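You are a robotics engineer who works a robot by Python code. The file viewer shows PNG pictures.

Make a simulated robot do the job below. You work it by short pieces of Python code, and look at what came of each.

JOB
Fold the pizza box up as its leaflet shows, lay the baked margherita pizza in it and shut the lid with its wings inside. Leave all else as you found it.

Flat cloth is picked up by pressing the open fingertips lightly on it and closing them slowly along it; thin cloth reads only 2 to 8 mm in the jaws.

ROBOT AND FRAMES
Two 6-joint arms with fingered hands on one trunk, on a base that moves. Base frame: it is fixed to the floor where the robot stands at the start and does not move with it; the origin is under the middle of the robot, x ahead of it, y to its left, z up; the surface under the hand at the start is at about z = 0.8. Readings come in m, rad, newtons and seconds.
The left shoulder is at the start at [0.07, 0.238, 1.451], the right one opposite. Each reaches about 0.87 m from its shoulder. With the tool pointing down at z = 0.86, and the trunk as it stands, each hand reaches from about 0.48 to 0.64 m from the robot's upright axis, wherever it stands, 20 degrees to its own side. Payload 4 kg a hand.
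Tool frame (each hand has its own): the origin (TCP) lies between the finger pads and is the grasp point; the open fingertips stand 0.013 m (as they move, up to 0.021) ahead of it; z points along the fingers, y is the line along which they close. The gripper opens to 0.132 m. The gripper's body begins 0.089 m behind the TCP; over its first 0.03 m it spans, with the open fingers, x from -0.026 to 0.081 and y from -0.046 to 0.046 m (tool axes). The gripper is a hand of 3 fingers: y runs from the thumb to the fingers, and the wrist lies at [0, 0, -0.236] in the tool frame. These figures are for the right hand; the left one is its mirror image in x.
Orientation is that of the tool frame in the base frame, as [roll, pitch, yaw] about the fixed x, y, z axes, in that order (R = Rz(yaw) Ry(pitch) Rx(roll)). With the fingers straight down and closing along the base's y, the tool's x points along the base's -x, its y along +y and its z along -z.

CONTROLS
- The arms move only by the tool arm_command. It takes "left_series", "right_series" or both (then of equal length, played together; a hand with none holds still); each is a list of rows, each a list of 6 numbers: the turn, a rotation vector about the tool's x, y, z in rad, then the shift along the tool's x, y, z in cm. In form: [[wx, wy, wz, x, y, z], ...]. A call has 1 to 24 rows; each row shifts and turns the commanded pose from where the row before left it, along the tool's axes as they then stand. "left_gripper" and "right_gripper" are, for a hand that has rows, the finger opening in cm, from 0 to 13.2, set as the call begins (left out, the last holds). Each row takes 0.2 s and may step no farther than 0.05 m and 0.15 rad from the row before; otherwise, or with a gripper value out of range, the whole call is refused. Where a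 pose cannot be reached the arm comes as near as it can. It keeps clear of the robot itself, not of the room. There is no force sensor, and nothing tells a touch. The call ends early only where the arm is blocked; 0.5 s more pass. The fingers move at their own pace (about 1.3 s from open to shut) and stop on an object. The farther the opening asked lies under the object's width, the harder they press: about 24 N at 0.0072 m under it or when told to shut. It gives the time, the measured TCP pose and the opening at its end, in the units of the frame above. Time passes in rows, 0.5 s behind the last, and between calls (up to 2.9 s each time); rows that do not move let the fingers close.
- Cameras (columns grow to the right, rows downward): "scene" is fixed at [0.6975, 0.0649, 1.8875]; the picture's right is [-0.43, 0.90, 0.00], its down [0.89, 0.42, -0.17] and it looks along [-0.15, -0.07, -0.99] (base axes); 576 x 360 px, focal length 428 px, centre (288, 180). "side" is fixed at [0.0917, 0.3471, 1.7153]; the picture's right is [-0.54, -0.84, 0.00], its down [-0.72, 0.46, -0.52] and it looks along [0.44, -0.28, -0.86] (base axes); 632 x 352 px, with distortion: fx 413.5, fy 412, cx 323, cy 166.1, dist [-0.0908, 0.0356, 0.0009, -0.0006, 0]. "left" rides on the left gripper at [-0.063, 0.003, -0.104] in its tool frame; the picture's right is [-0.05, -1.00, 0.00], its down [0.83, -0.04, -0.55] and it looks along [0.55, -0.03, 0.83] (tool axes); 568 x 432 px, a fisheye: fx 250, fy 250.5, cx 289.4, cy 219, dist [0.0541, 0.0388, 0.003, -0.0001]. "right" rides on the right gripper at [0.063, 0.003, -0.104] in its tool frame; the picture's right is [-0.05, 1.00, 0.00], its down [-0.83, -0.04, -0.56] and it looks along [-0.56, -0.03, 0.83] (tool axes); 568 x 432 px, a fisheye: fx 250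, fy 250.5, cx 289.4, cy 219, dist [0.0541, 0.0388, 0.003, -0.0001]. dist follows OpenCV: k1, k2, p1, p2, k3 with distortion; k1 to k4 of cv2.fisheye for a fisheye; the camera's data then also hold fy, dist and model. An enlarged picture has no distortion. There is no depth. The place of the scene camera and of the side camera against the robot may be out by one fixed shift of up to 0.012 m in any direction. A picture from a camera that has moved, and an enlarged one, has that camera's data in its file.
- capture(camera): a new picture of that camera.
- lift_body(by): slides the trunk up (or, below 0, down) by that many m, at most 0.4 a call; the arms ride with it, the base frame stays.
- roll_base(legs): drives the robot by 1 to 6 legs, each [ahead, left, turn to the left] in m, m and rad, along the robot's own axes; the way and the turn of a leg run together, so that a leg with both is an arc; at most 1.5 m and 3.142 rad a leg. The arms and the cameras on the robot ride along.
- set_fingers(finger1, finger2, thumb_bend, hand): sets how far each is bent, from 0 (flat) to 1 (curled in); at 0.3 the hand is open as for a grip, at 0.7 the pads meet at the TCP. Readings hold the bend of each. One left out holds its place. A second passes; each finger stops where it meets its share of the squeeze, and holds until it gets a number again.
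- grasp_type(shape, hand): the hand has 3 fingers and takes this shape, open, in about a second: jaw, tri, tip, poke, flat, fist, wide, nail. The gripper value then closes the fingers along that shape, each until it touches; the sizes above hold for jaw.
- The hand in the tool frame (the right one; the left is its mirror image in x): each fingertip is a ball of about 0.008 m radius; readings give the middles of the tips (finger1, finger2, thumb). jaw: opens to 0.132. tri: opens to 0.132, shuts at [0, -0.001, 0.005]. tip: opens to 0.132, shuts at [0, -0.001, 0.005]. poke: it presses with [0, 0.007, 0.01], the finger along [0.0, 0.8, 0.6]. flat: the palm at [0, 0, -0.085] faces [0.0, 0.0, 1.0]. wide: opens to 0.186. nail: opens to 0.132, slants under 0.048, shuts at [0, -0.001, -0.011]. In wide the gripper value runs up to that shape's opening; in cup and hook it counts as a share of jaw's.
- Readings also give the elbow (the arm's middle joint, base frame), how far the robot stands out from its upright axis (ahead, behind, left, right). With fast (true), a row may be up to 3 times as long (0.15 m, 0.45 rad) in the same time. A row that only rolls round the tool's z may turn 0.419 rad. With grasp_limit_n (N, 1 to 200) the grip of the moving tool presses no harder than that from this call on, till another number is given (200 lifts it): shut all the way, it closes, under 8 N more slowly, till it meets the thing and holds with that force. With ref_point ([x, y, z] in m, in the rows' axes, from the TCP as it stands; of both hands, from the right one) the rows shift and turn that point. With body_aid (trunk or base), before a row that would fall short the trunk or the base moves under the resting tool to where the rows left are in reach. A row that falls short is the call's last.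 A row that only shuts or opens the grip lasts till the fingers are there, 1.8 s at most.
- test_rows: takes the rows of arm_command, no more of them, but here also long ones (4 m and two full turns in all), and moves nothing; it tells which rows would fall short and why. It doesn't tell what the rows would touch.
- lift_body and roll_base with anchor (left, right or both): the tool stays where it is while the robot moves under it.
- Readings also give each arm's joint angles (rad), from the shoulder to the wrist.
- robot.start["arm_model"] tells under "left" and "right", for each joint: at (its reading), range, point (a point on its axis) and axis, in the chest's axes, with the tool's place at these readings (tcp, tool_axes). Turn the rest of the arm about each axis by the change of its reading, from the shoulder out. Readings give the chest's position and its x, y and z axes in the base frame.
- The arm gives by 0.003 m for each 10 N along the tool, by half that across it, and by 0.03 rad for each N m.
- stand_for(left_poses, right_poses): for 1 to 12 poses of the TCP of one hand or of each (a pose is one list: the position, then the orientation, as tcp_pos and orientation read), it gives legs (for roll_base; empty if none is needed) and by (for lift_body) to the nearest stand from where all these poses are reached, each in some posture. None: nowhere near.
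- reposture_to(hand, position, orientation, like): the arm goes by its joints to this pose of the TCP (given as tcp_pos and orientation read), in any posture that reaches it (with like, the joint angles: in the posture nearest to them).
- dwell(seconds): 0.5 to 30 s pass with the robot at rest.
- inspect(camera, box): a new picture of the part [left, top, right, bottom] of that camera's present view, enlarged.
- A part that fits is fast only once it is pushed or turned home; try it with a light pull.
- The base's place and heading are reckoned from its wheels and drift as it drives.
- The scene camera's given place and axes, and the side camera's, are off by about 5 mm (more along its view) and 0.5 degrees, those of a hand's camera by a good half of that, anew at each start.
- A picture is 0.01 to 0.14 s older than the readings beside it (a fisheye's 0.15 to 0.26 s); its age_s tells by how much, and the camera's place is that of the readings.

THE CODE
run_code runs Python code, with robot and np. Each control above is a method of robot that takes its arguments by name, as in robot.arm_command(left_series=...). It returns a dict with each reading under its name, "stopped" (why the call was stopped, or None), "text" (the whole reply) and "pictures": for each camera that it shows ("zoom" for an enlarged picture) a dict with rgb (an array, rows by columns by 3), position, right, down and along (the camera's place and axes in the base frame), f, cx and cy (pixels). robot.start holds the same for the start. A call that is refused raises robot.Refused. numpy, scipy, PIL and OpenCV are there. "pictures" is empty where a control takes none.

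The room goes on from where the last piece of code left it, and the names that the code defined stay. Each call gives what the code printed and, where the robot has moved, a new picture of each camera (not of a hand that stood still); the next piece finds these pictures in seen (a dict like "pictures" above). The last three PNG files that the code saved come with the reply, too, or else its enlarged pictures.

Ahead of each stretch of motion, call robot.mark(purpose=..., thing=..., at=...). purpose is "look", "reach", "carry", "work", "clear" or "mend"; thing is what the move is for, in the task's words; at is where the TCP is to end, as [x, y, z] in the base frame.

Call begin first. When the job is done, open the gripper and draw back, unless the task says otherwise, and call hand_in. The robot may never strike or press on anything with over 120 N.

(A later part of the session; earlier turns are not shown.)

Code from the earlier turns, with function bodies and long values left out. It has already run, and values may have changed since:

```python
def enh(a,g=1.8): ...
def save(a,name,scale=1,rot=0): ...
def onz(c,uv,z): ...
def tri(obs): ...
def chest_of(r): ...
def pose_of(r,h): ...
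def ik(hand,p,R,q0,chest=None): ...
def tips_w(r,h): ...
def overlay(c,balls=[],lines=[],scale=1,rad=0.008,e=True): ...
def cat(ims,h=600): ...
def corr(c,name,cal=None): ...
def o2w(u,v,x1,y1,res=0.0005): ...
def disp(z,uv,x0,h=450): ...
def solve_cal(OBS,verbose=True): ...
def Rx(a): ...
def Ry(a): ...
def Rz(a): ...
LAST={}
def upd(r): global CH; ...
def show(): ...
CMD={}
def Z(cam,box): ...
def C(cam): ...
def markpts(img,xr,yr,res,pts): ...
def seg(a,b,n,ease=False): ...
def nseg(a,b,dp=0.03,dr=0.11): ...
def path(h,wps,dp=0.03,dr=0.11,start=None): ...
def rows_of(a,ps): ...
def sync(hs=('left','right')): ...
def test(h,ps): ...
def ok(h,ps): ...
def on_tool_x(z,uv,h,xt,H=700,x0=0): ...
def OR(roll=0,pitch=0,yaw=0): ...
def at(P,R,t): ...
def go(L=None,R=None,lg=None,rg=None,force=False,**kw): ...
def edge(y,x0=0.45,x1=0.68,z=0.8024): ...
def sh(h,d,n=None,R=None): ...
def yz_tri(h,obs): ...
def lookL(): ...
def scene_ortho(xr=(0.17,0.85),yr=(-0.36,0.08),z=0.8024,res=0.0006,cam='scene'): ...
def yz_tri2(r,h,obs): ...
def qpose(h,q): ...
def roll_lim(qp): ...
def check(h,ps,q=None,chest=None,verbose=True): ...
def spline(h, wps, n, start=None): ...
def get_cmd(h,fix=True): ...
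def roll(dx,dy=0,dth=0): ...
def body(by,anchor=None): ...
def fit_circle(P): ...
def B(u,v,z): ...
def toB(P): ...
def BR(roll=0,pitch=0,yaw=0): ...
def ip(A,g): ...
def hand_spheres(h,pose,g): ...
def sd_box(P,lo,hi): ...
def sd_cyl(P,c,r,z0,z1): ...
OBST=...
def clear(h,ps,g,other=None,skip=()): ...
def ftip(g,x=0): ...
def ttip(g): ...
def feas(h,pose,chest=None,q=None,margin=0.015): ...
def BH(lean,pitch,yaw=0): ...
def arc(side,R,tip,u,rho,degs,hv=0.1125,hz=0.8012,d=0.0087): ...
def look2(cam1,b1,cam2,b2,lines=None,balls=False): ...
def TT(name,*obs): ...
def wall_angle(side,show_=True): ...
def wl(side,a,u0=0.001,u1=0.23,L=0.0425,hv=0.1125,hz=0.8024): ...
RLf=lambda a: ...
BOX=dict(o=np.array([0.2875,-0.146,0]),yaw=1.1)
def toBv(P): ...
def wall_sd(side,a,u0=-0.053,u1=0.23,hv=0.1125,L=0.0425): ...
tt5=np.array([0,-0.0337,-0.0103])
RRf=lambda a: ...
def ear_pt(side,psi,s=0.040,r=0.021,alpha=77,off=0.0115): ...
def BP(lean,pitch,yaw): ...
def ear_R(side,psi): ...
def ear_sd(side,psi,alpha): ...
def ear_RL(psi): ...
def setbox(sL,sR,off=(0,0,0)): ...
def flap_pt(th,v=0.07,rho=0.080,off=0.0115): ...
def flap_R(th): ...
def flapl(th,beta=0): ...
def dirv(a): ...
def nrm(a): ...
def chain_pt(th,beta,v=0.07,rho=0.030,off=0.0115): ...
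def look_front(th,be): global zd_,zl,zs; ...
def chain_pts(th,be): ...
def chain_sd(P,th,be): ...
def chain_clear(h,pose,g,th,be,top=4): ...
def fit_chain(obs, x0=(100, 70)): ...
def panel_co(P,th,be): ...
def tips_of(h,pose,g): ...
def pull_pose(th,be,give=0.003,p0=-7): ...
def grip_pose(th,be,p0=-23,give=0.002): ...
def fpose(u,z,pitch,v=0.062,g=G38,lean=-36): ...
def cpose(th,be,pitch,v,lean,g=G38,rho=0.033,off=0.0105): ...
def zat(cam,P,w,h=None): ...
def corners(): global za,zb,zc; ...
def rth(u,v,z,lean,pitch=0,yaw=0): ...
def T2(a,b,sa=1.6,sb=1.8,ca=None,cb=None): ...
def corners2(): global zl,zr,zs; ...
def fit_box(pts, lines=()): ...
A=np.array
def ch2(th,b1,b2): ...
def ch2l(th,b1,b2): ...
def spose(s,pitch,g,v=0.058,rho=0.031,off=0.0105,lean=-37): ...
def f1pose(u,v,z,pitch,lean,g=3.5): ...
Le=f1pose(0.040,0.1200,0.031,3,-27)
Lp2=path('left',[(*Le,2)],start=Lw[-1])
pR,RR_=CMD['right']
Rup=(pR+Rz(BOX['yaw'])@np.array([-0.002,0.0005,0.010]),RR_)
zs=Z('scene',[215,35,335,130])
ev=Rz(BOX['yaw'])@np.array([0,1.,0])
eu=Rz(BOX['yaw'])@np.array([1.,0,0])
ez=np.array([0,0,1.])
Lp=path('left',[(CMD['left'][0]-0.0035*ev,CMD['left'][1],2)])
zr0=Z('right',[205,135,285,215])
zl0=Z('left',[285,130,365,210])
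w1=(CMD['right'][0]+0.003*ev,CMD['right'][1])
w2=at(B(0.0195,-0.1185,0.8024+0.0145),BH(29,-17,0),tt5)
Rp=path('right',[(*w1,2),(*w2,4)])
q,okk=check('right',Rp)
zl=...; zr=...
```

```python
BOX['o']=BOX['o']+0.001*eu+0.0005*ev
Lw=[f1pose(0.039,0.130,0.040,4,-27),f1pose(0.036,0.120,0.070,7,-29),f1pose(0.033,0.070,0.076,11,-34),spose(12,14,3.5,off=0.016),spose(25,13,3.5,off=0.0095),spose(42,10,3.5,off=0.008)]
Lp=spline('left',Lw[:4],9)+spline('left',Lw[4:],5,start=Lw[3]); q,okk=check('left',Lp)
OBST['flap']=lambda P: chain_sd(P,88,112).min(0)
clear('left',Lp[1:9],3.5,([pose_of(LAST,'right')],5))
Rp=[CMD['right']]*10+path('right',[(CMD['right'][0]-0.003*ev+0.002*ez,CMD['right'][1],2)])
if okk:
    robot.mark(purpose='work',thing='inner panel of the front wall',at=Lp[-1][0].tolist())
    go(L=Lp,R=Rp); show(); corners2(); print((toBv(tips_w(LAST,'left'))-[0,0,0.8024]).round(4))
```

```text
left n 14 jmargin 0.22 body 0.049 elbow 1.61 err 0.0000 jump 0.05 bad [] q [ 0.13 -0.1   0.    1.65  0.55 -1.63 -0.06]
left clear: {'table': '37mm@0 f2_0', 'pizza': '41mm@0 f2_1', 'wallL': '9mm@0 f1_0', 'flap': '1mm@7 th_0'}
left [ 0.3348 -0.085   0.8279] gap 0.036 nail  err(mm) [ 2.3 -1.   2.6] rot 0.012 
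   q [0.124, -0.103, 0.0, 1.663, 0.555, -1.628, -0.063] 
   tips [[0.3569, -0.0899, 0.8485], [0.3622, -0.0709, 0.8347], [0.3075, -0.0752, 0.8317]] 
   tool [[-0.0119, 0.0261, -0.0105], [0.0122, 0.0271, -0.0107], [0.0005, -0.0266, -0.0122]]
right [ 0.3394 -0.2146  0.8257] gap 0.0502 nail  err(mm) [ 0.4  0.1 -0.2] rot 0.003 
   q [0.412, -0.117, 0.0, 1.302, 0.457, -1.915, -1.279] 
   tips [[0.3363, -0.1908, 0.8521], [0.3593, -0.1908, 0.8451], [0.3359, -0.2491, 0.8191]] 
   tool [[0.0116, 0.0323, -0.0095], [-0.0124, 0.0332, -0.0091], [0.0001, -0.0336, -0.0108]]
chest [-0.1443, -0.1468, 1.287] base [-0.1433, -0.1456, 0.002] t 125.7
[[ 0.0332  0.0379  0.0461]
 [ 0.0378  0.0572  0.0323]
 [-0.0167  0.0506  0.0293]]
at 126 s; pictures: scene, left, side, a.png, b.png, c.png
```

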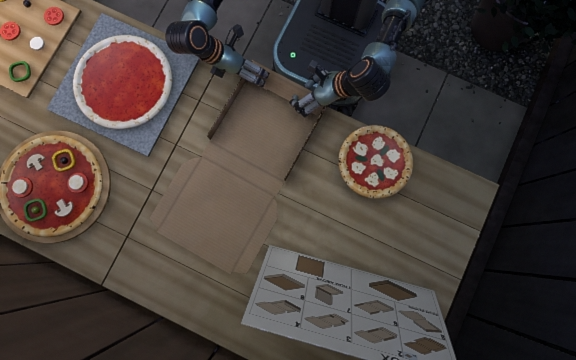

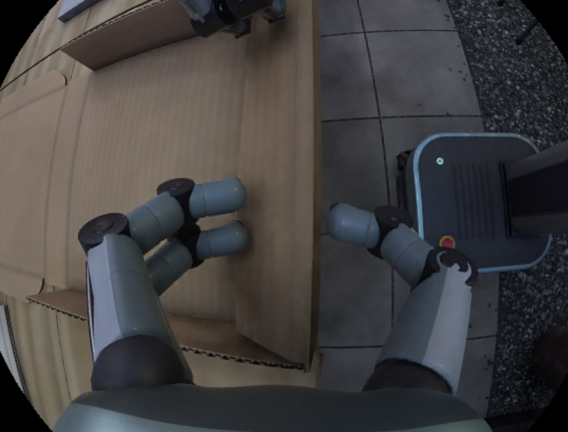

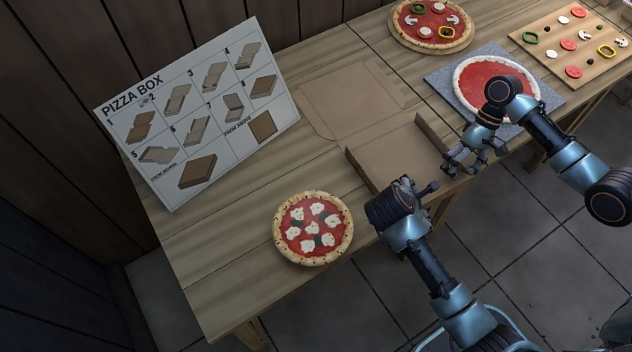

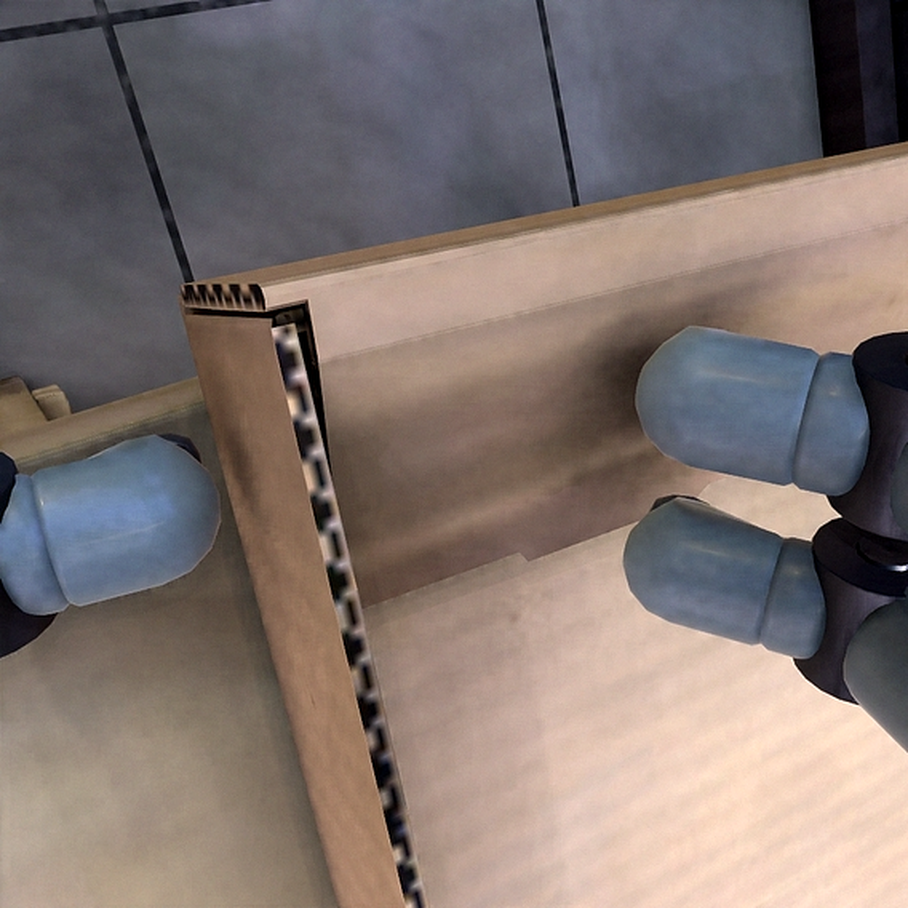

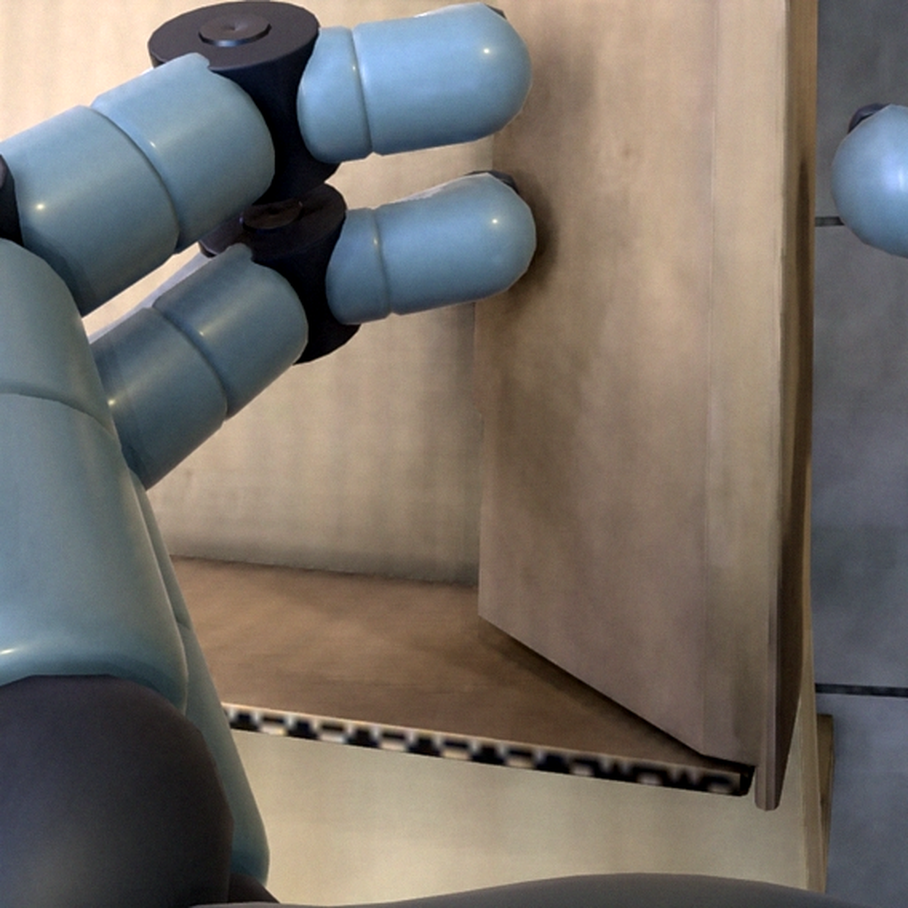

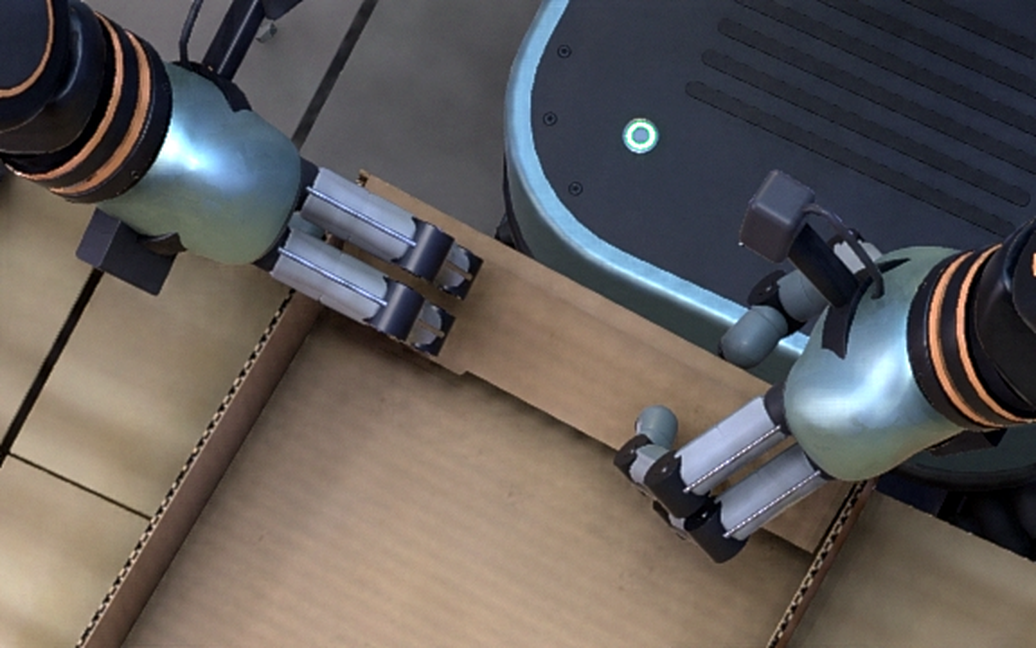

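```python
wps=[spose(56,7,2.9,off=0.010),spose(72,3,2.15,rho=0.030,off=0.010),spose(88,0,1.35,rho=0.0285,off=0.0105)]
Lp=spline('left',wps,6); q,okk=check('left',Lp); print([ (toB(w[0])-[0,0,0.8024]).round(4) for w in [CMD['left']]+wps])
if okk:
    robot.mark(purpose='work',thing='inner panel of the front wall',at=Lp[-1][0].tolist())
    go(L=Lp,lg=0.8,grasp_limit_n=16); show(); corners2(); print((toBv(tips_w(LAST,'left'))-[0,0,0.8024]).round(4))
```

```text
left n 6 jmargin 0.28 body 0.060 elbow 1.53 err 0.0000 jump 0.03 bad [] q [ 0.21 -0.09  0.    1.53  0.56 -1.73  0.04]
[array([0.0087, 0.0428, 0.0229]), array([0.0086, 0.0426, 0.0192]), array([0.0054, 0.0425, 0.0157]), array([0.0021, 0.0423, 0.0141])]
left [ 0.3303 -0.0837  0.8194] gap 0.0267 nail  err(mm) [4.4 0.5 2.9] rot 0.012 
   q [0.202, -0.096, 0.0, 1.548, 0.564, -1.728, 0.037] 
   tips [[0.3444, -0.0873, 0.8371], [0.356, -0.0689, 0.8231], [0.3091, -0.0743, 0.8289]] 
   tool [[-0.0125, 0.0149, -0.0121], [0.0114, 0.0248, -0.0122], [0.0002, -0.0215, -0.013]]
right [ 0.3396 -0.2146  0.8255] gap 0.0502 nail  err(mm) [ 0.6  0.1 -0.4] rot 0.003 
   q [0.412, -0.117, 0.0, 1.302, 0.457, -1.915, -1.279] 
   tips [[0.3365, -0.1908, 0.8519], [0.3595, -0.1908, 0.8449], [0.3361, -0.2491, 0.8189]] 
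   tool [[0.0116, 0.0323, -0.0095], [-0.0124, 0.0332, -0.0091], [0.0001, -0.0336, -0.0108]]
chest [-0.1438, -0.1468, 1.287] base [-0.1432, -0.1456, 0.002] t 127.4
[[ 0.0207  0.04    0.0347]
 [ 0.0315  0.0589  0.0207]
 [-0.0152  0.0516  0.0265]]
at 127 s; pictures: scene, left, side, a.png, b.png, c.png
```

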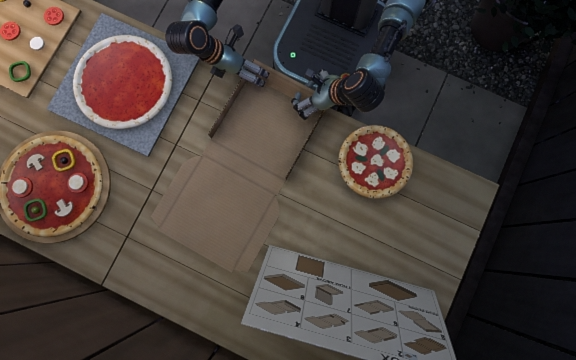

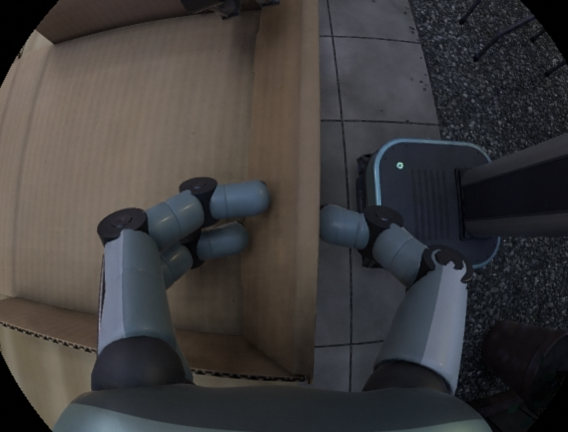

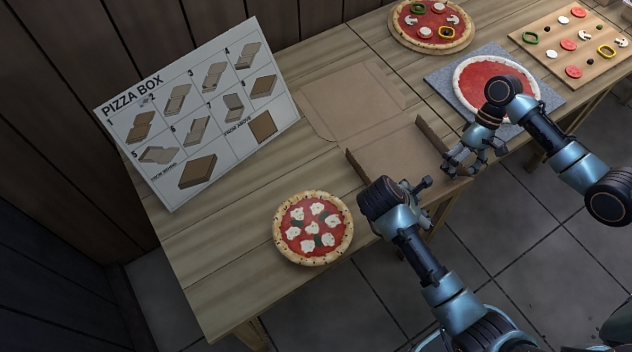

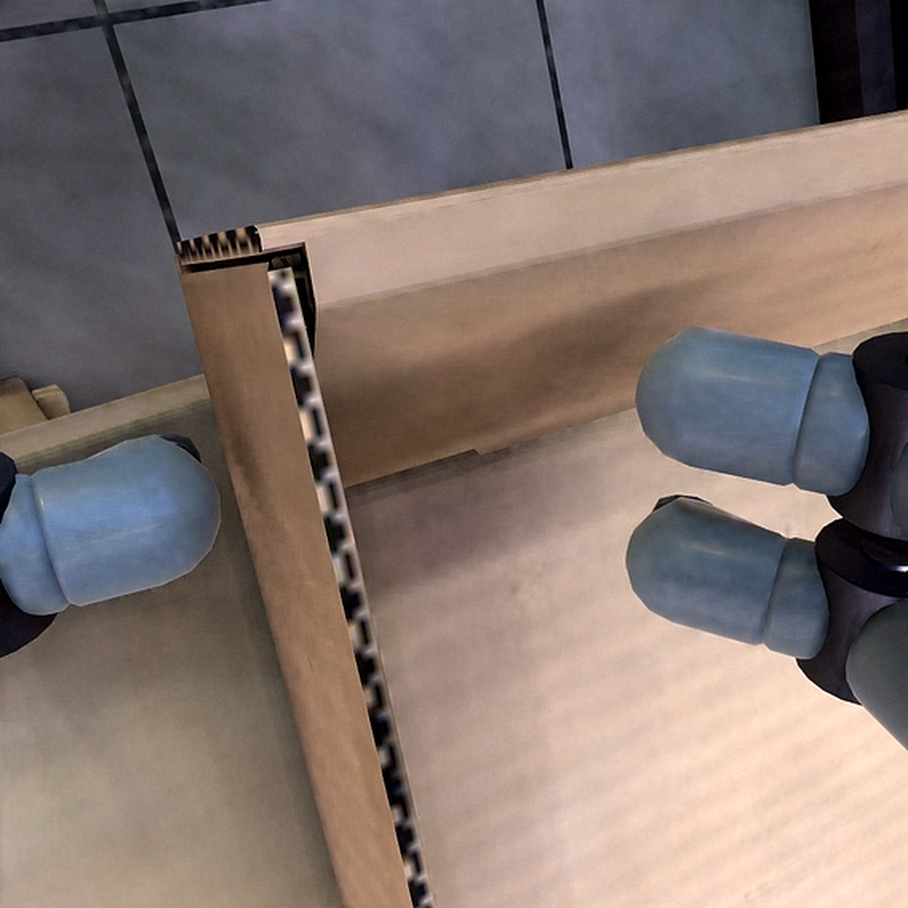

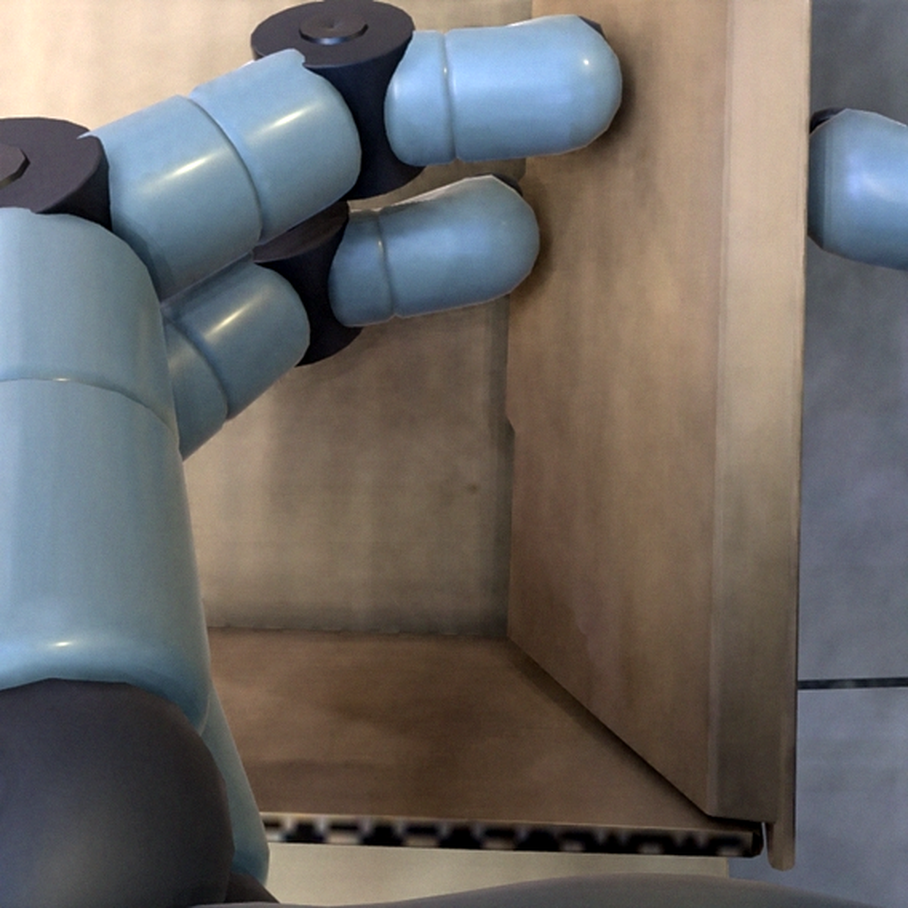

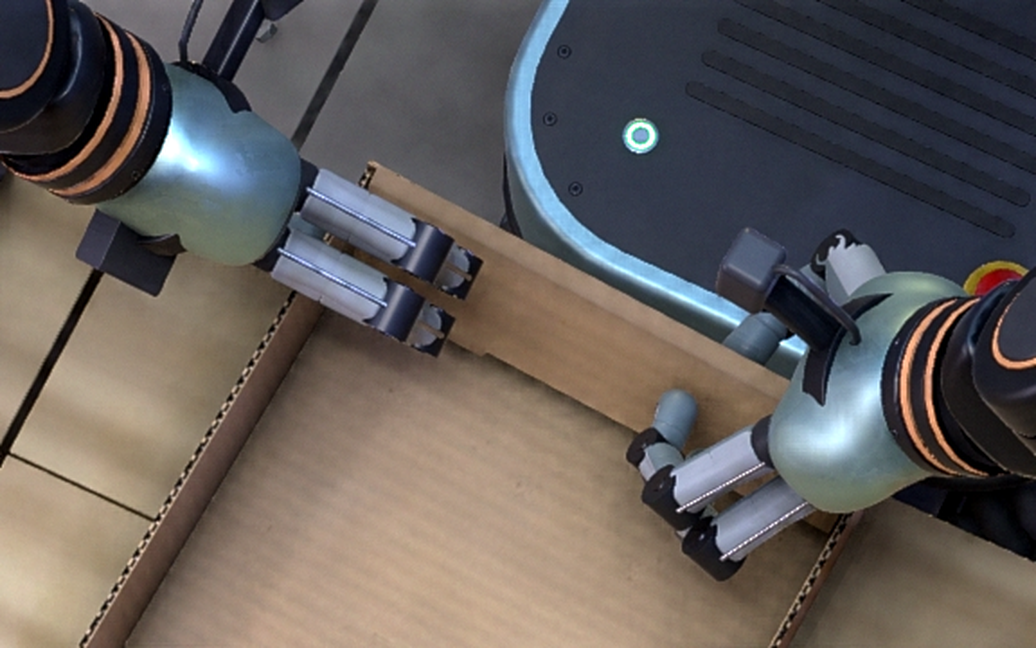

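```python
robot.mark(purpose='work',thing='inner panel tabs into the slots',at=CMD['left'][0].tolist())
go(L=[CMD['left']]*3,lg=0.0,grasp_limit_n=40); show(); corners2(); print((toBv(tips_w(LAST,'left'))-[0,0,0.8024]).round(4))
```

```text
left [ 0.3302 -0.0837  0.8194] gap 0.0264 nail  err(mm) [4.3 0.5 2.9] rot 0.010 
   q [0.202, -0.096, 0.0, 1.548, 0.564, -1.728, 0.037] 
   tips [[0.3444, -0.0873, 0.837], [0.3559, -0.0689, 0.823], [0.309, -0.0743, 0.829]] 
   tool [[-0.0125, 0.0149, -0.0121], [0.0114, 0.0248, -0.0122], [0.0002, -0.0215, -0.013]]
right [ 0.3395 -0.2145  0.8256] gap 0.0502 nail  err(mm) [ 0.5  0.2 -0.3] rot 0.003 
   q [0.412, -0.117, 0.0, 1.304, 0.457, -1.915, -1.279] 
   tips [[0.3364, -0.1907, 0.852], [0.3594, -0.1907, 0.845], [0.336, -0.249, 0.819]] 
   tool [[0.0116, 0.0323, -0.0095], [-0.0124, 0.0332, -0.0091], [0.0001, -0.0336, -0.0108]]
chest [-0.1438, -0.1467, 1.287] base [-0.1432, -0.1456, 0.002] t 128.1
[[ 0.0206  0.04    0.0346]
 [ 0.0314  0.0589  0.0206]
 [-0.0153  0.0515  0.0266]]
at 128 s; pictures: scene, side, a.png, b.png, c.png
```

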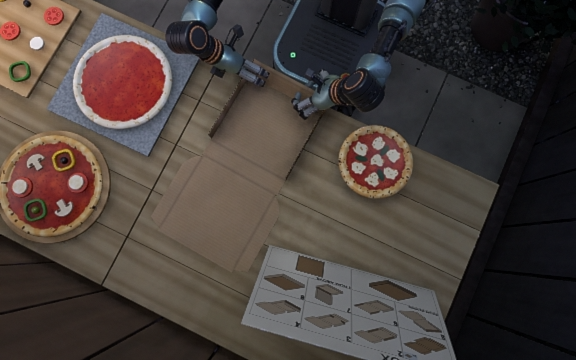

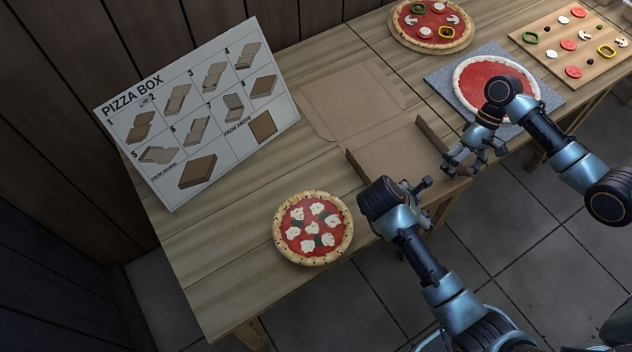

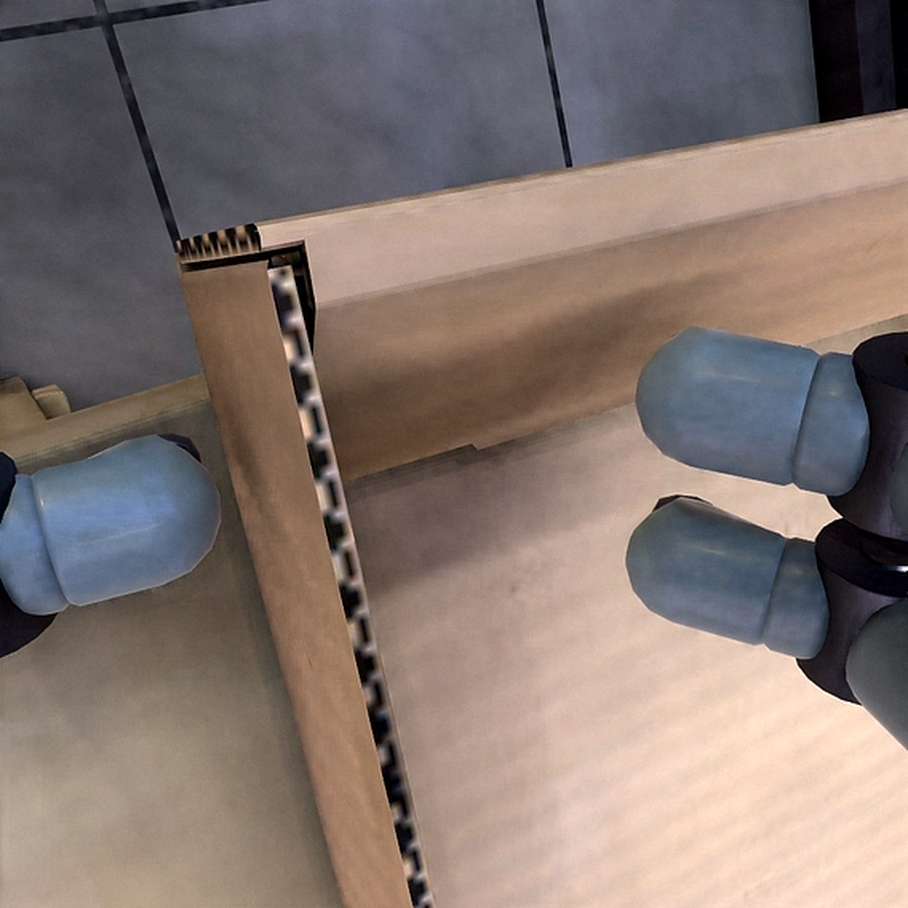

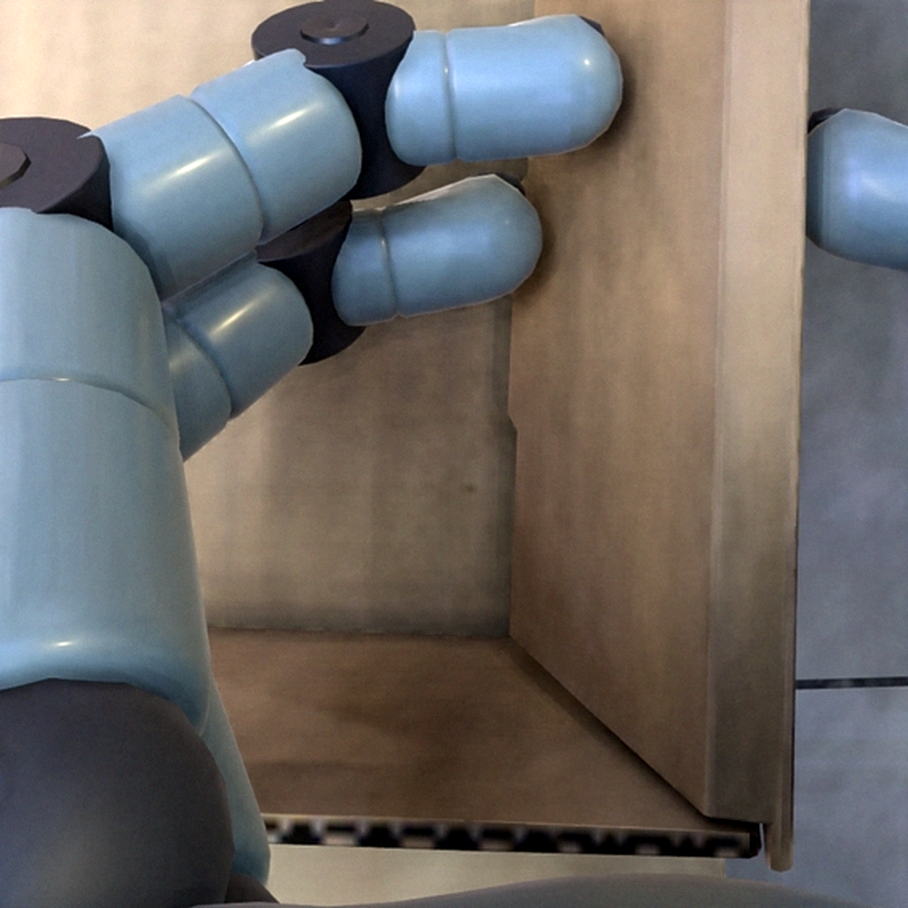

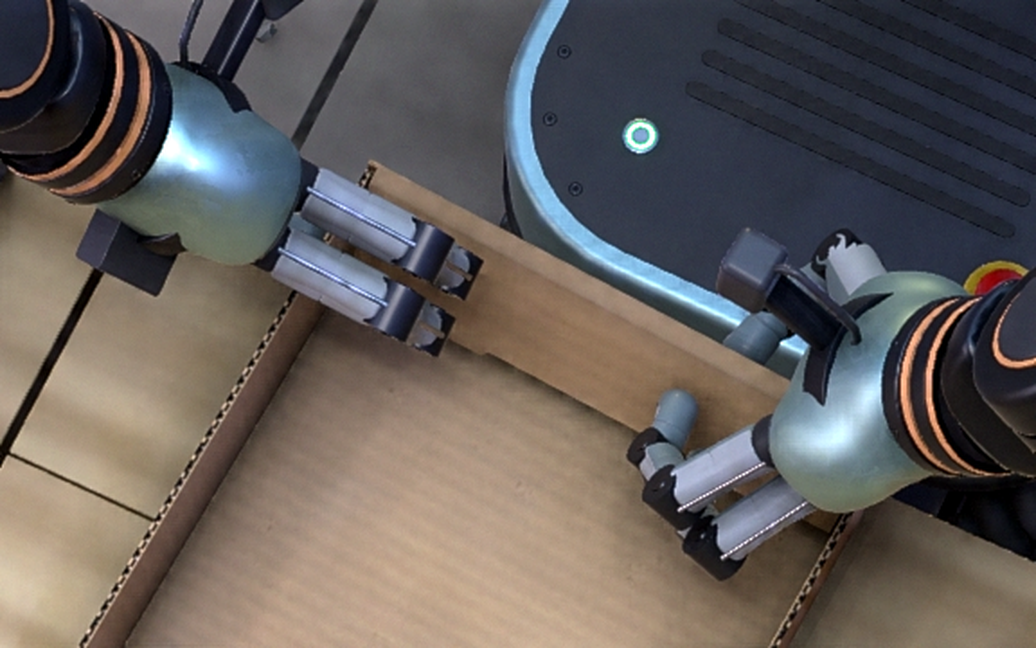

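```python
w=fpose(0.0305,0.0120,13,0.060,3.0,-34); print((toBv(tips_of('left',w,3.0))-[0,0,0.8024]).round(4))
Lp=path('left',[(*CMD['left'],1),(*w,3)]); q,okk=check('left',Lp); clear('left',Lp[-1:],3.0,skip=('flap',))
if okk:
    robot.mark(purpose='work',thing='inner panel tabs into the slots',at=w[0].tolist())
    go(L=Lp,lg=3.0,grasp_limit_n=200); show(); print((toBv(tips_w(LAST,'left'))-[0,0,0.8024]).round(4))
    w2=(w[0]-0.003*eu,w[1])
    go(L=path('left',[(*w2,3)]),lg=0.0); show(); corners2(); print((toBv(tips_w(LAST,'left'))-[0,0,0.8024]).round(4))
```

```text
[[ 0.0267  0.0401  0.0249]
 [ 0.0305  0.06    0.012 ]
 [-0.018   0.0521  0.0078]]
left n 4 jmargin 0.28 body 0.034 elbow 1.54 err 0.0000 jump 0.06 bad [] q [ 0.08 -0.12  0.    1.66  0.48 -1.56 -0.11]
left clear: {'table': '6mm@0 f2_0', 'wallL': '19mm@0 f2_2'}
left [ 0.3312 -0.0822  0.8085] gap 0.0294 nail  err(mm) [-0.5 -0.2  2. ] rot 0.006 
   q [0.08, -0.126, 0.0, 1.669, 0.485, -1.56, -0.112] 
   tips [[0.3452, -0.0871, 0.829], [0.3542, -0.0678, 0.8164], [0.3048, -0.0724, 0.8128]] 
   tool [[-0.0124, 0.0189, -0.0114], [0.012, 0.0232, -0.0108], [0.0005, -0.0252, -0.0133]]
right [ 0.3391 -0.2144  0.8259] gap 0.0502 nail  err(mm) [ 0.1  0.3 -0. ] rot 0.003 
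   q [0.414, -0.117, 0.0, 1.299, 0.457, -1.915, -1.279] 
   tips [[0.336, -0.1906, 0.8523], [0.359, -0.1906, 0.8453], [0.3356, -0.2489, 0.8193]] 
   tool [[0.0116, 0.0323, -0.0095], [-0.0124, 0.0332, -0.0091], [0.0001, -0.0336, -0.0108]]
chest [-0.146, -0.146, 1.2879] base [-0.1433, -0.1456, 0.002] t 129.4
[[ 0.0215  0.0402  0.0266]
 [ 0.0297  0.0599  0.014 ]
 [-0.0196  0.0532  0.0104]]
left [ 0.3286 -0.081   0.8064] gap 0.0192 nail  err(mm) [-0.1  0.9 -0.1] rot 0.005 
   q [0.07, -0.127, 0.0, 1.676, 0.48, -1.562, -0.113] 
   tips [[0.3402, -0.0853, 0.8254], [0.3474, -0.0658, 0.8134], [0.3082, -0.072, 0.8116]] 
   tool [[-0.0115, 0.0161, -0.011], [0.0124, 0.0188, -0.0113], [0.0006, -0.0191, -0.0125]]
right [ 0.3395 -0.2143  0.8257] gap 0.0502 nail  err(mm) [ 0.5  0.4 -0.2] rot 0.003 
   q [0.412, -0.117, 0.0, 1.304, 0.457, -1.916, -1.279] 
   tips [[0.3364, -0.1905, 0.8521], [0.3594, -0.1905, 0.8451], [0.336, -0.2488, 0.8191]] 
   tool [[0.0116, 0.0323, -0.0095], [-0.0124, 0.0332, -0.0091], [0.0001, -0.0336, -0.0108]]
chest [-0.1451, -0.1454, 1.288] base [-0.1432, -0.1456, 0.002] t 130.6
[[ 0.0164  0.0418  0.023 ]
 [ 0.0228  0.0617  0.011 ]
 [-0.0161  0.0537  0.0092]]
at 131 s; pictures: scene, left, side, a.png, b.png, c.png
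```

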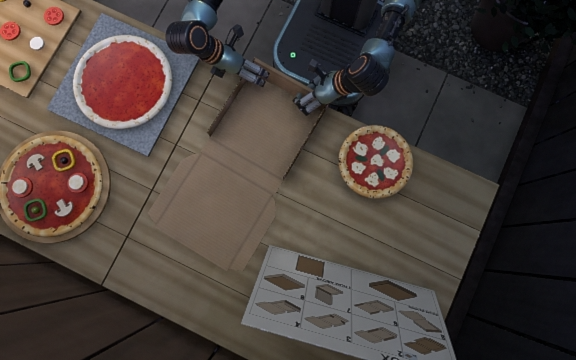

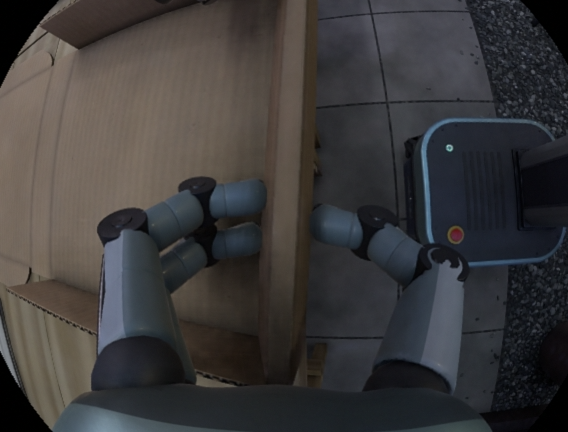

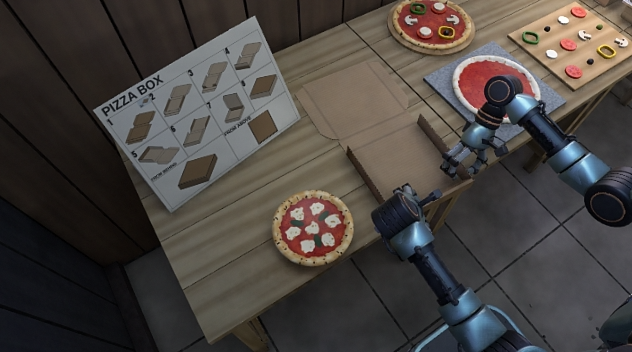

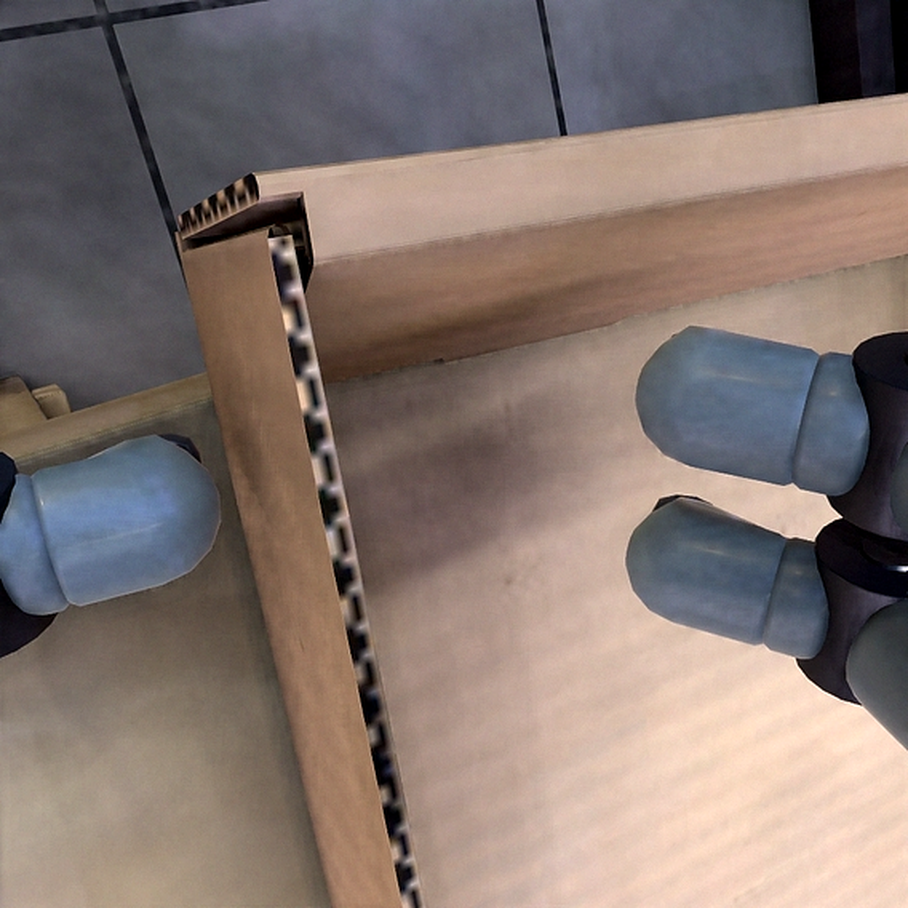

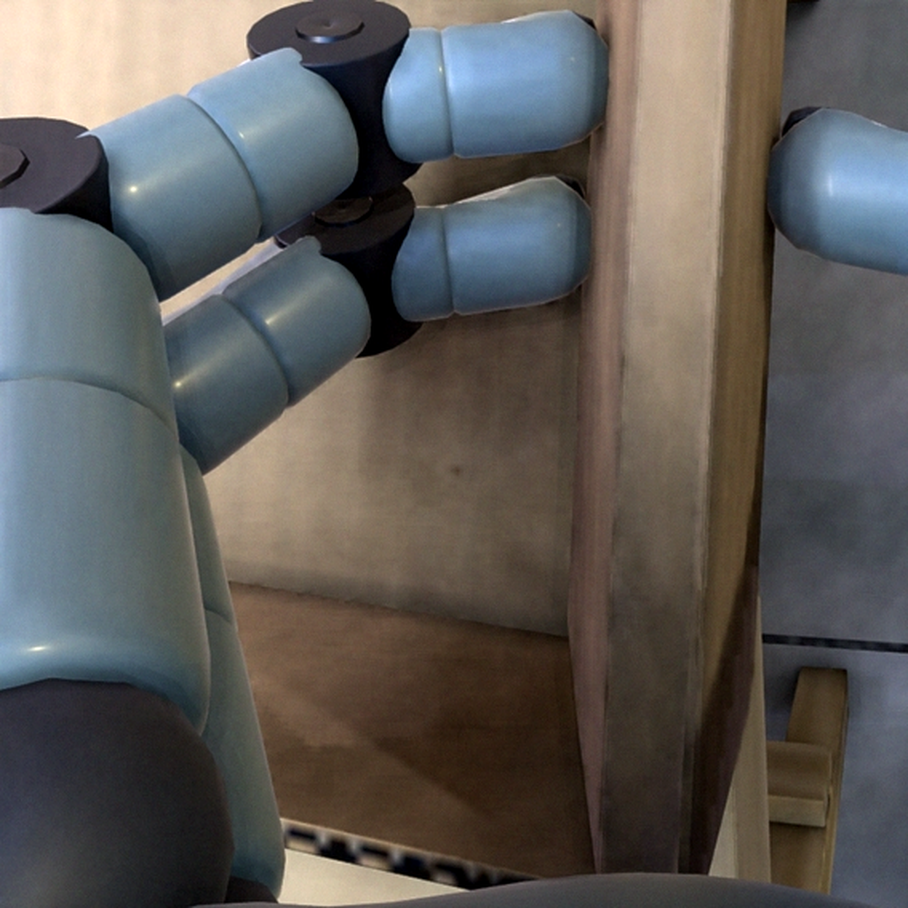

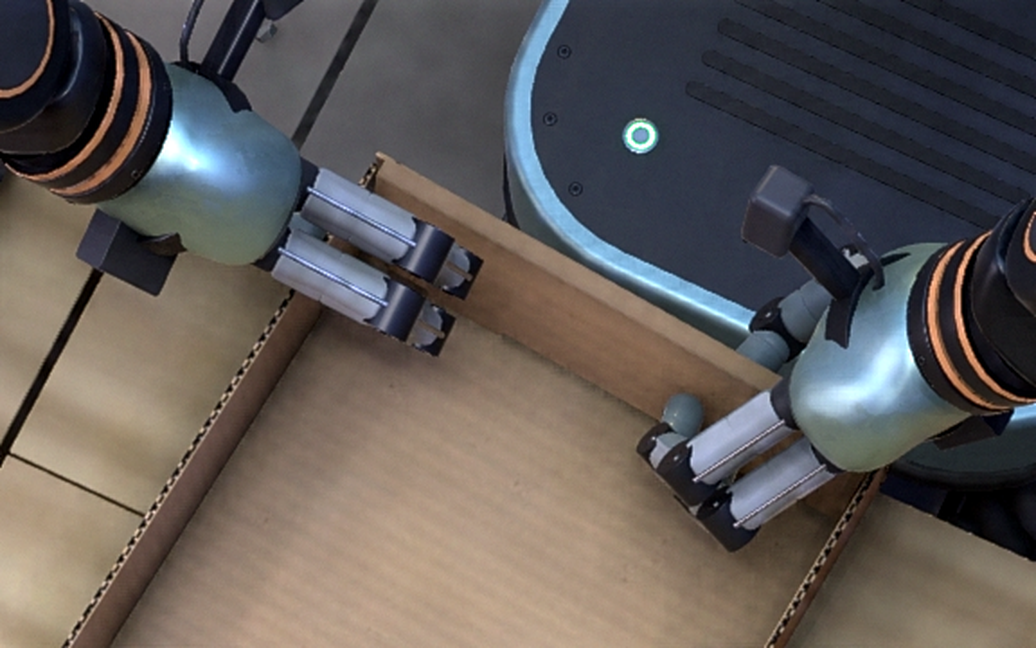

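```python
fit_box([(zr,A([178,224])/1.6,(-0.0024,-0.1145,0.8024))],
 [(zs,A([115,648])/1.8,(0,-0.1125,0.8024),(0.2,-0.1125,0.8024)),(zs,A([316,325])/1.8,(0,-0.1125,0.8024),(0.2,-0.1125,0.8024)),
  (zl,A([240,583])/1.6,(0,0.1125,0.8024),(0.2,0.1125,0.8024)),(zl,A([560,635])/1.6,(0,0.1125,0.8024),(0.2,0.1125,0.8024)),(zl,A([760,570])/1.6,(-0.0024,0.1,0.8024),(-0.0024,0,0.8024))])
print((toBv(tips_w(LAST,'left'))-[0,0,0.8024]).round(4))
for nm,c,px,s in (('edge r',zr,(600,326),1.6),('edge r',zr,(880,260),1.6),('edge s',zs,(580,375),1.8),('edge l',zl,(568,635),1.6)):
    print(nm,[toB(onz(c,A(px)/s,0.8024+z)).round(4)[:2].tolist() for z in (0,0.003)])
za=Z('right',[225,140,345,220]); zb=Z('scene',[245,62,293,92])
sl=[[B(0.004,s*0.0435,0.8024),B(0.004,s*0.0805,0.8024),B(0.0086,s*0.0805,0.8024),B(0.0086,s*0.0435,0.8024),B(0.004,s*0.0435,0.8024)] for s in (1,-1)]
save(overlay(za,[],sl,2),'a.png');save(overlay(zb,[],sl,2),'b.png')
```

```text
BOX [ 0.3177 -0.1185 -4.3964] res [ 0.   1.   1.4  1.  -1.4 -1.4  0.9]
[[ 0.0199  0.0348  0.023 ]
 [ 0.0255  0.0548  0.011 ]
 [-0.013   0.0456  0.0092]]
edge r [[0.0222, -0.05], [0.0218, -0.0521]]
edge r [[0.0222, 0.0167], [0.0217, 0.0131]]
edge s [[0.0206, -0.0117], [0.0215, -0.0111]]
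edge l [[0.0249, 0.1108], [0.0238, 0.1092]]
at 131 s; pictures: a.png, b.png
```

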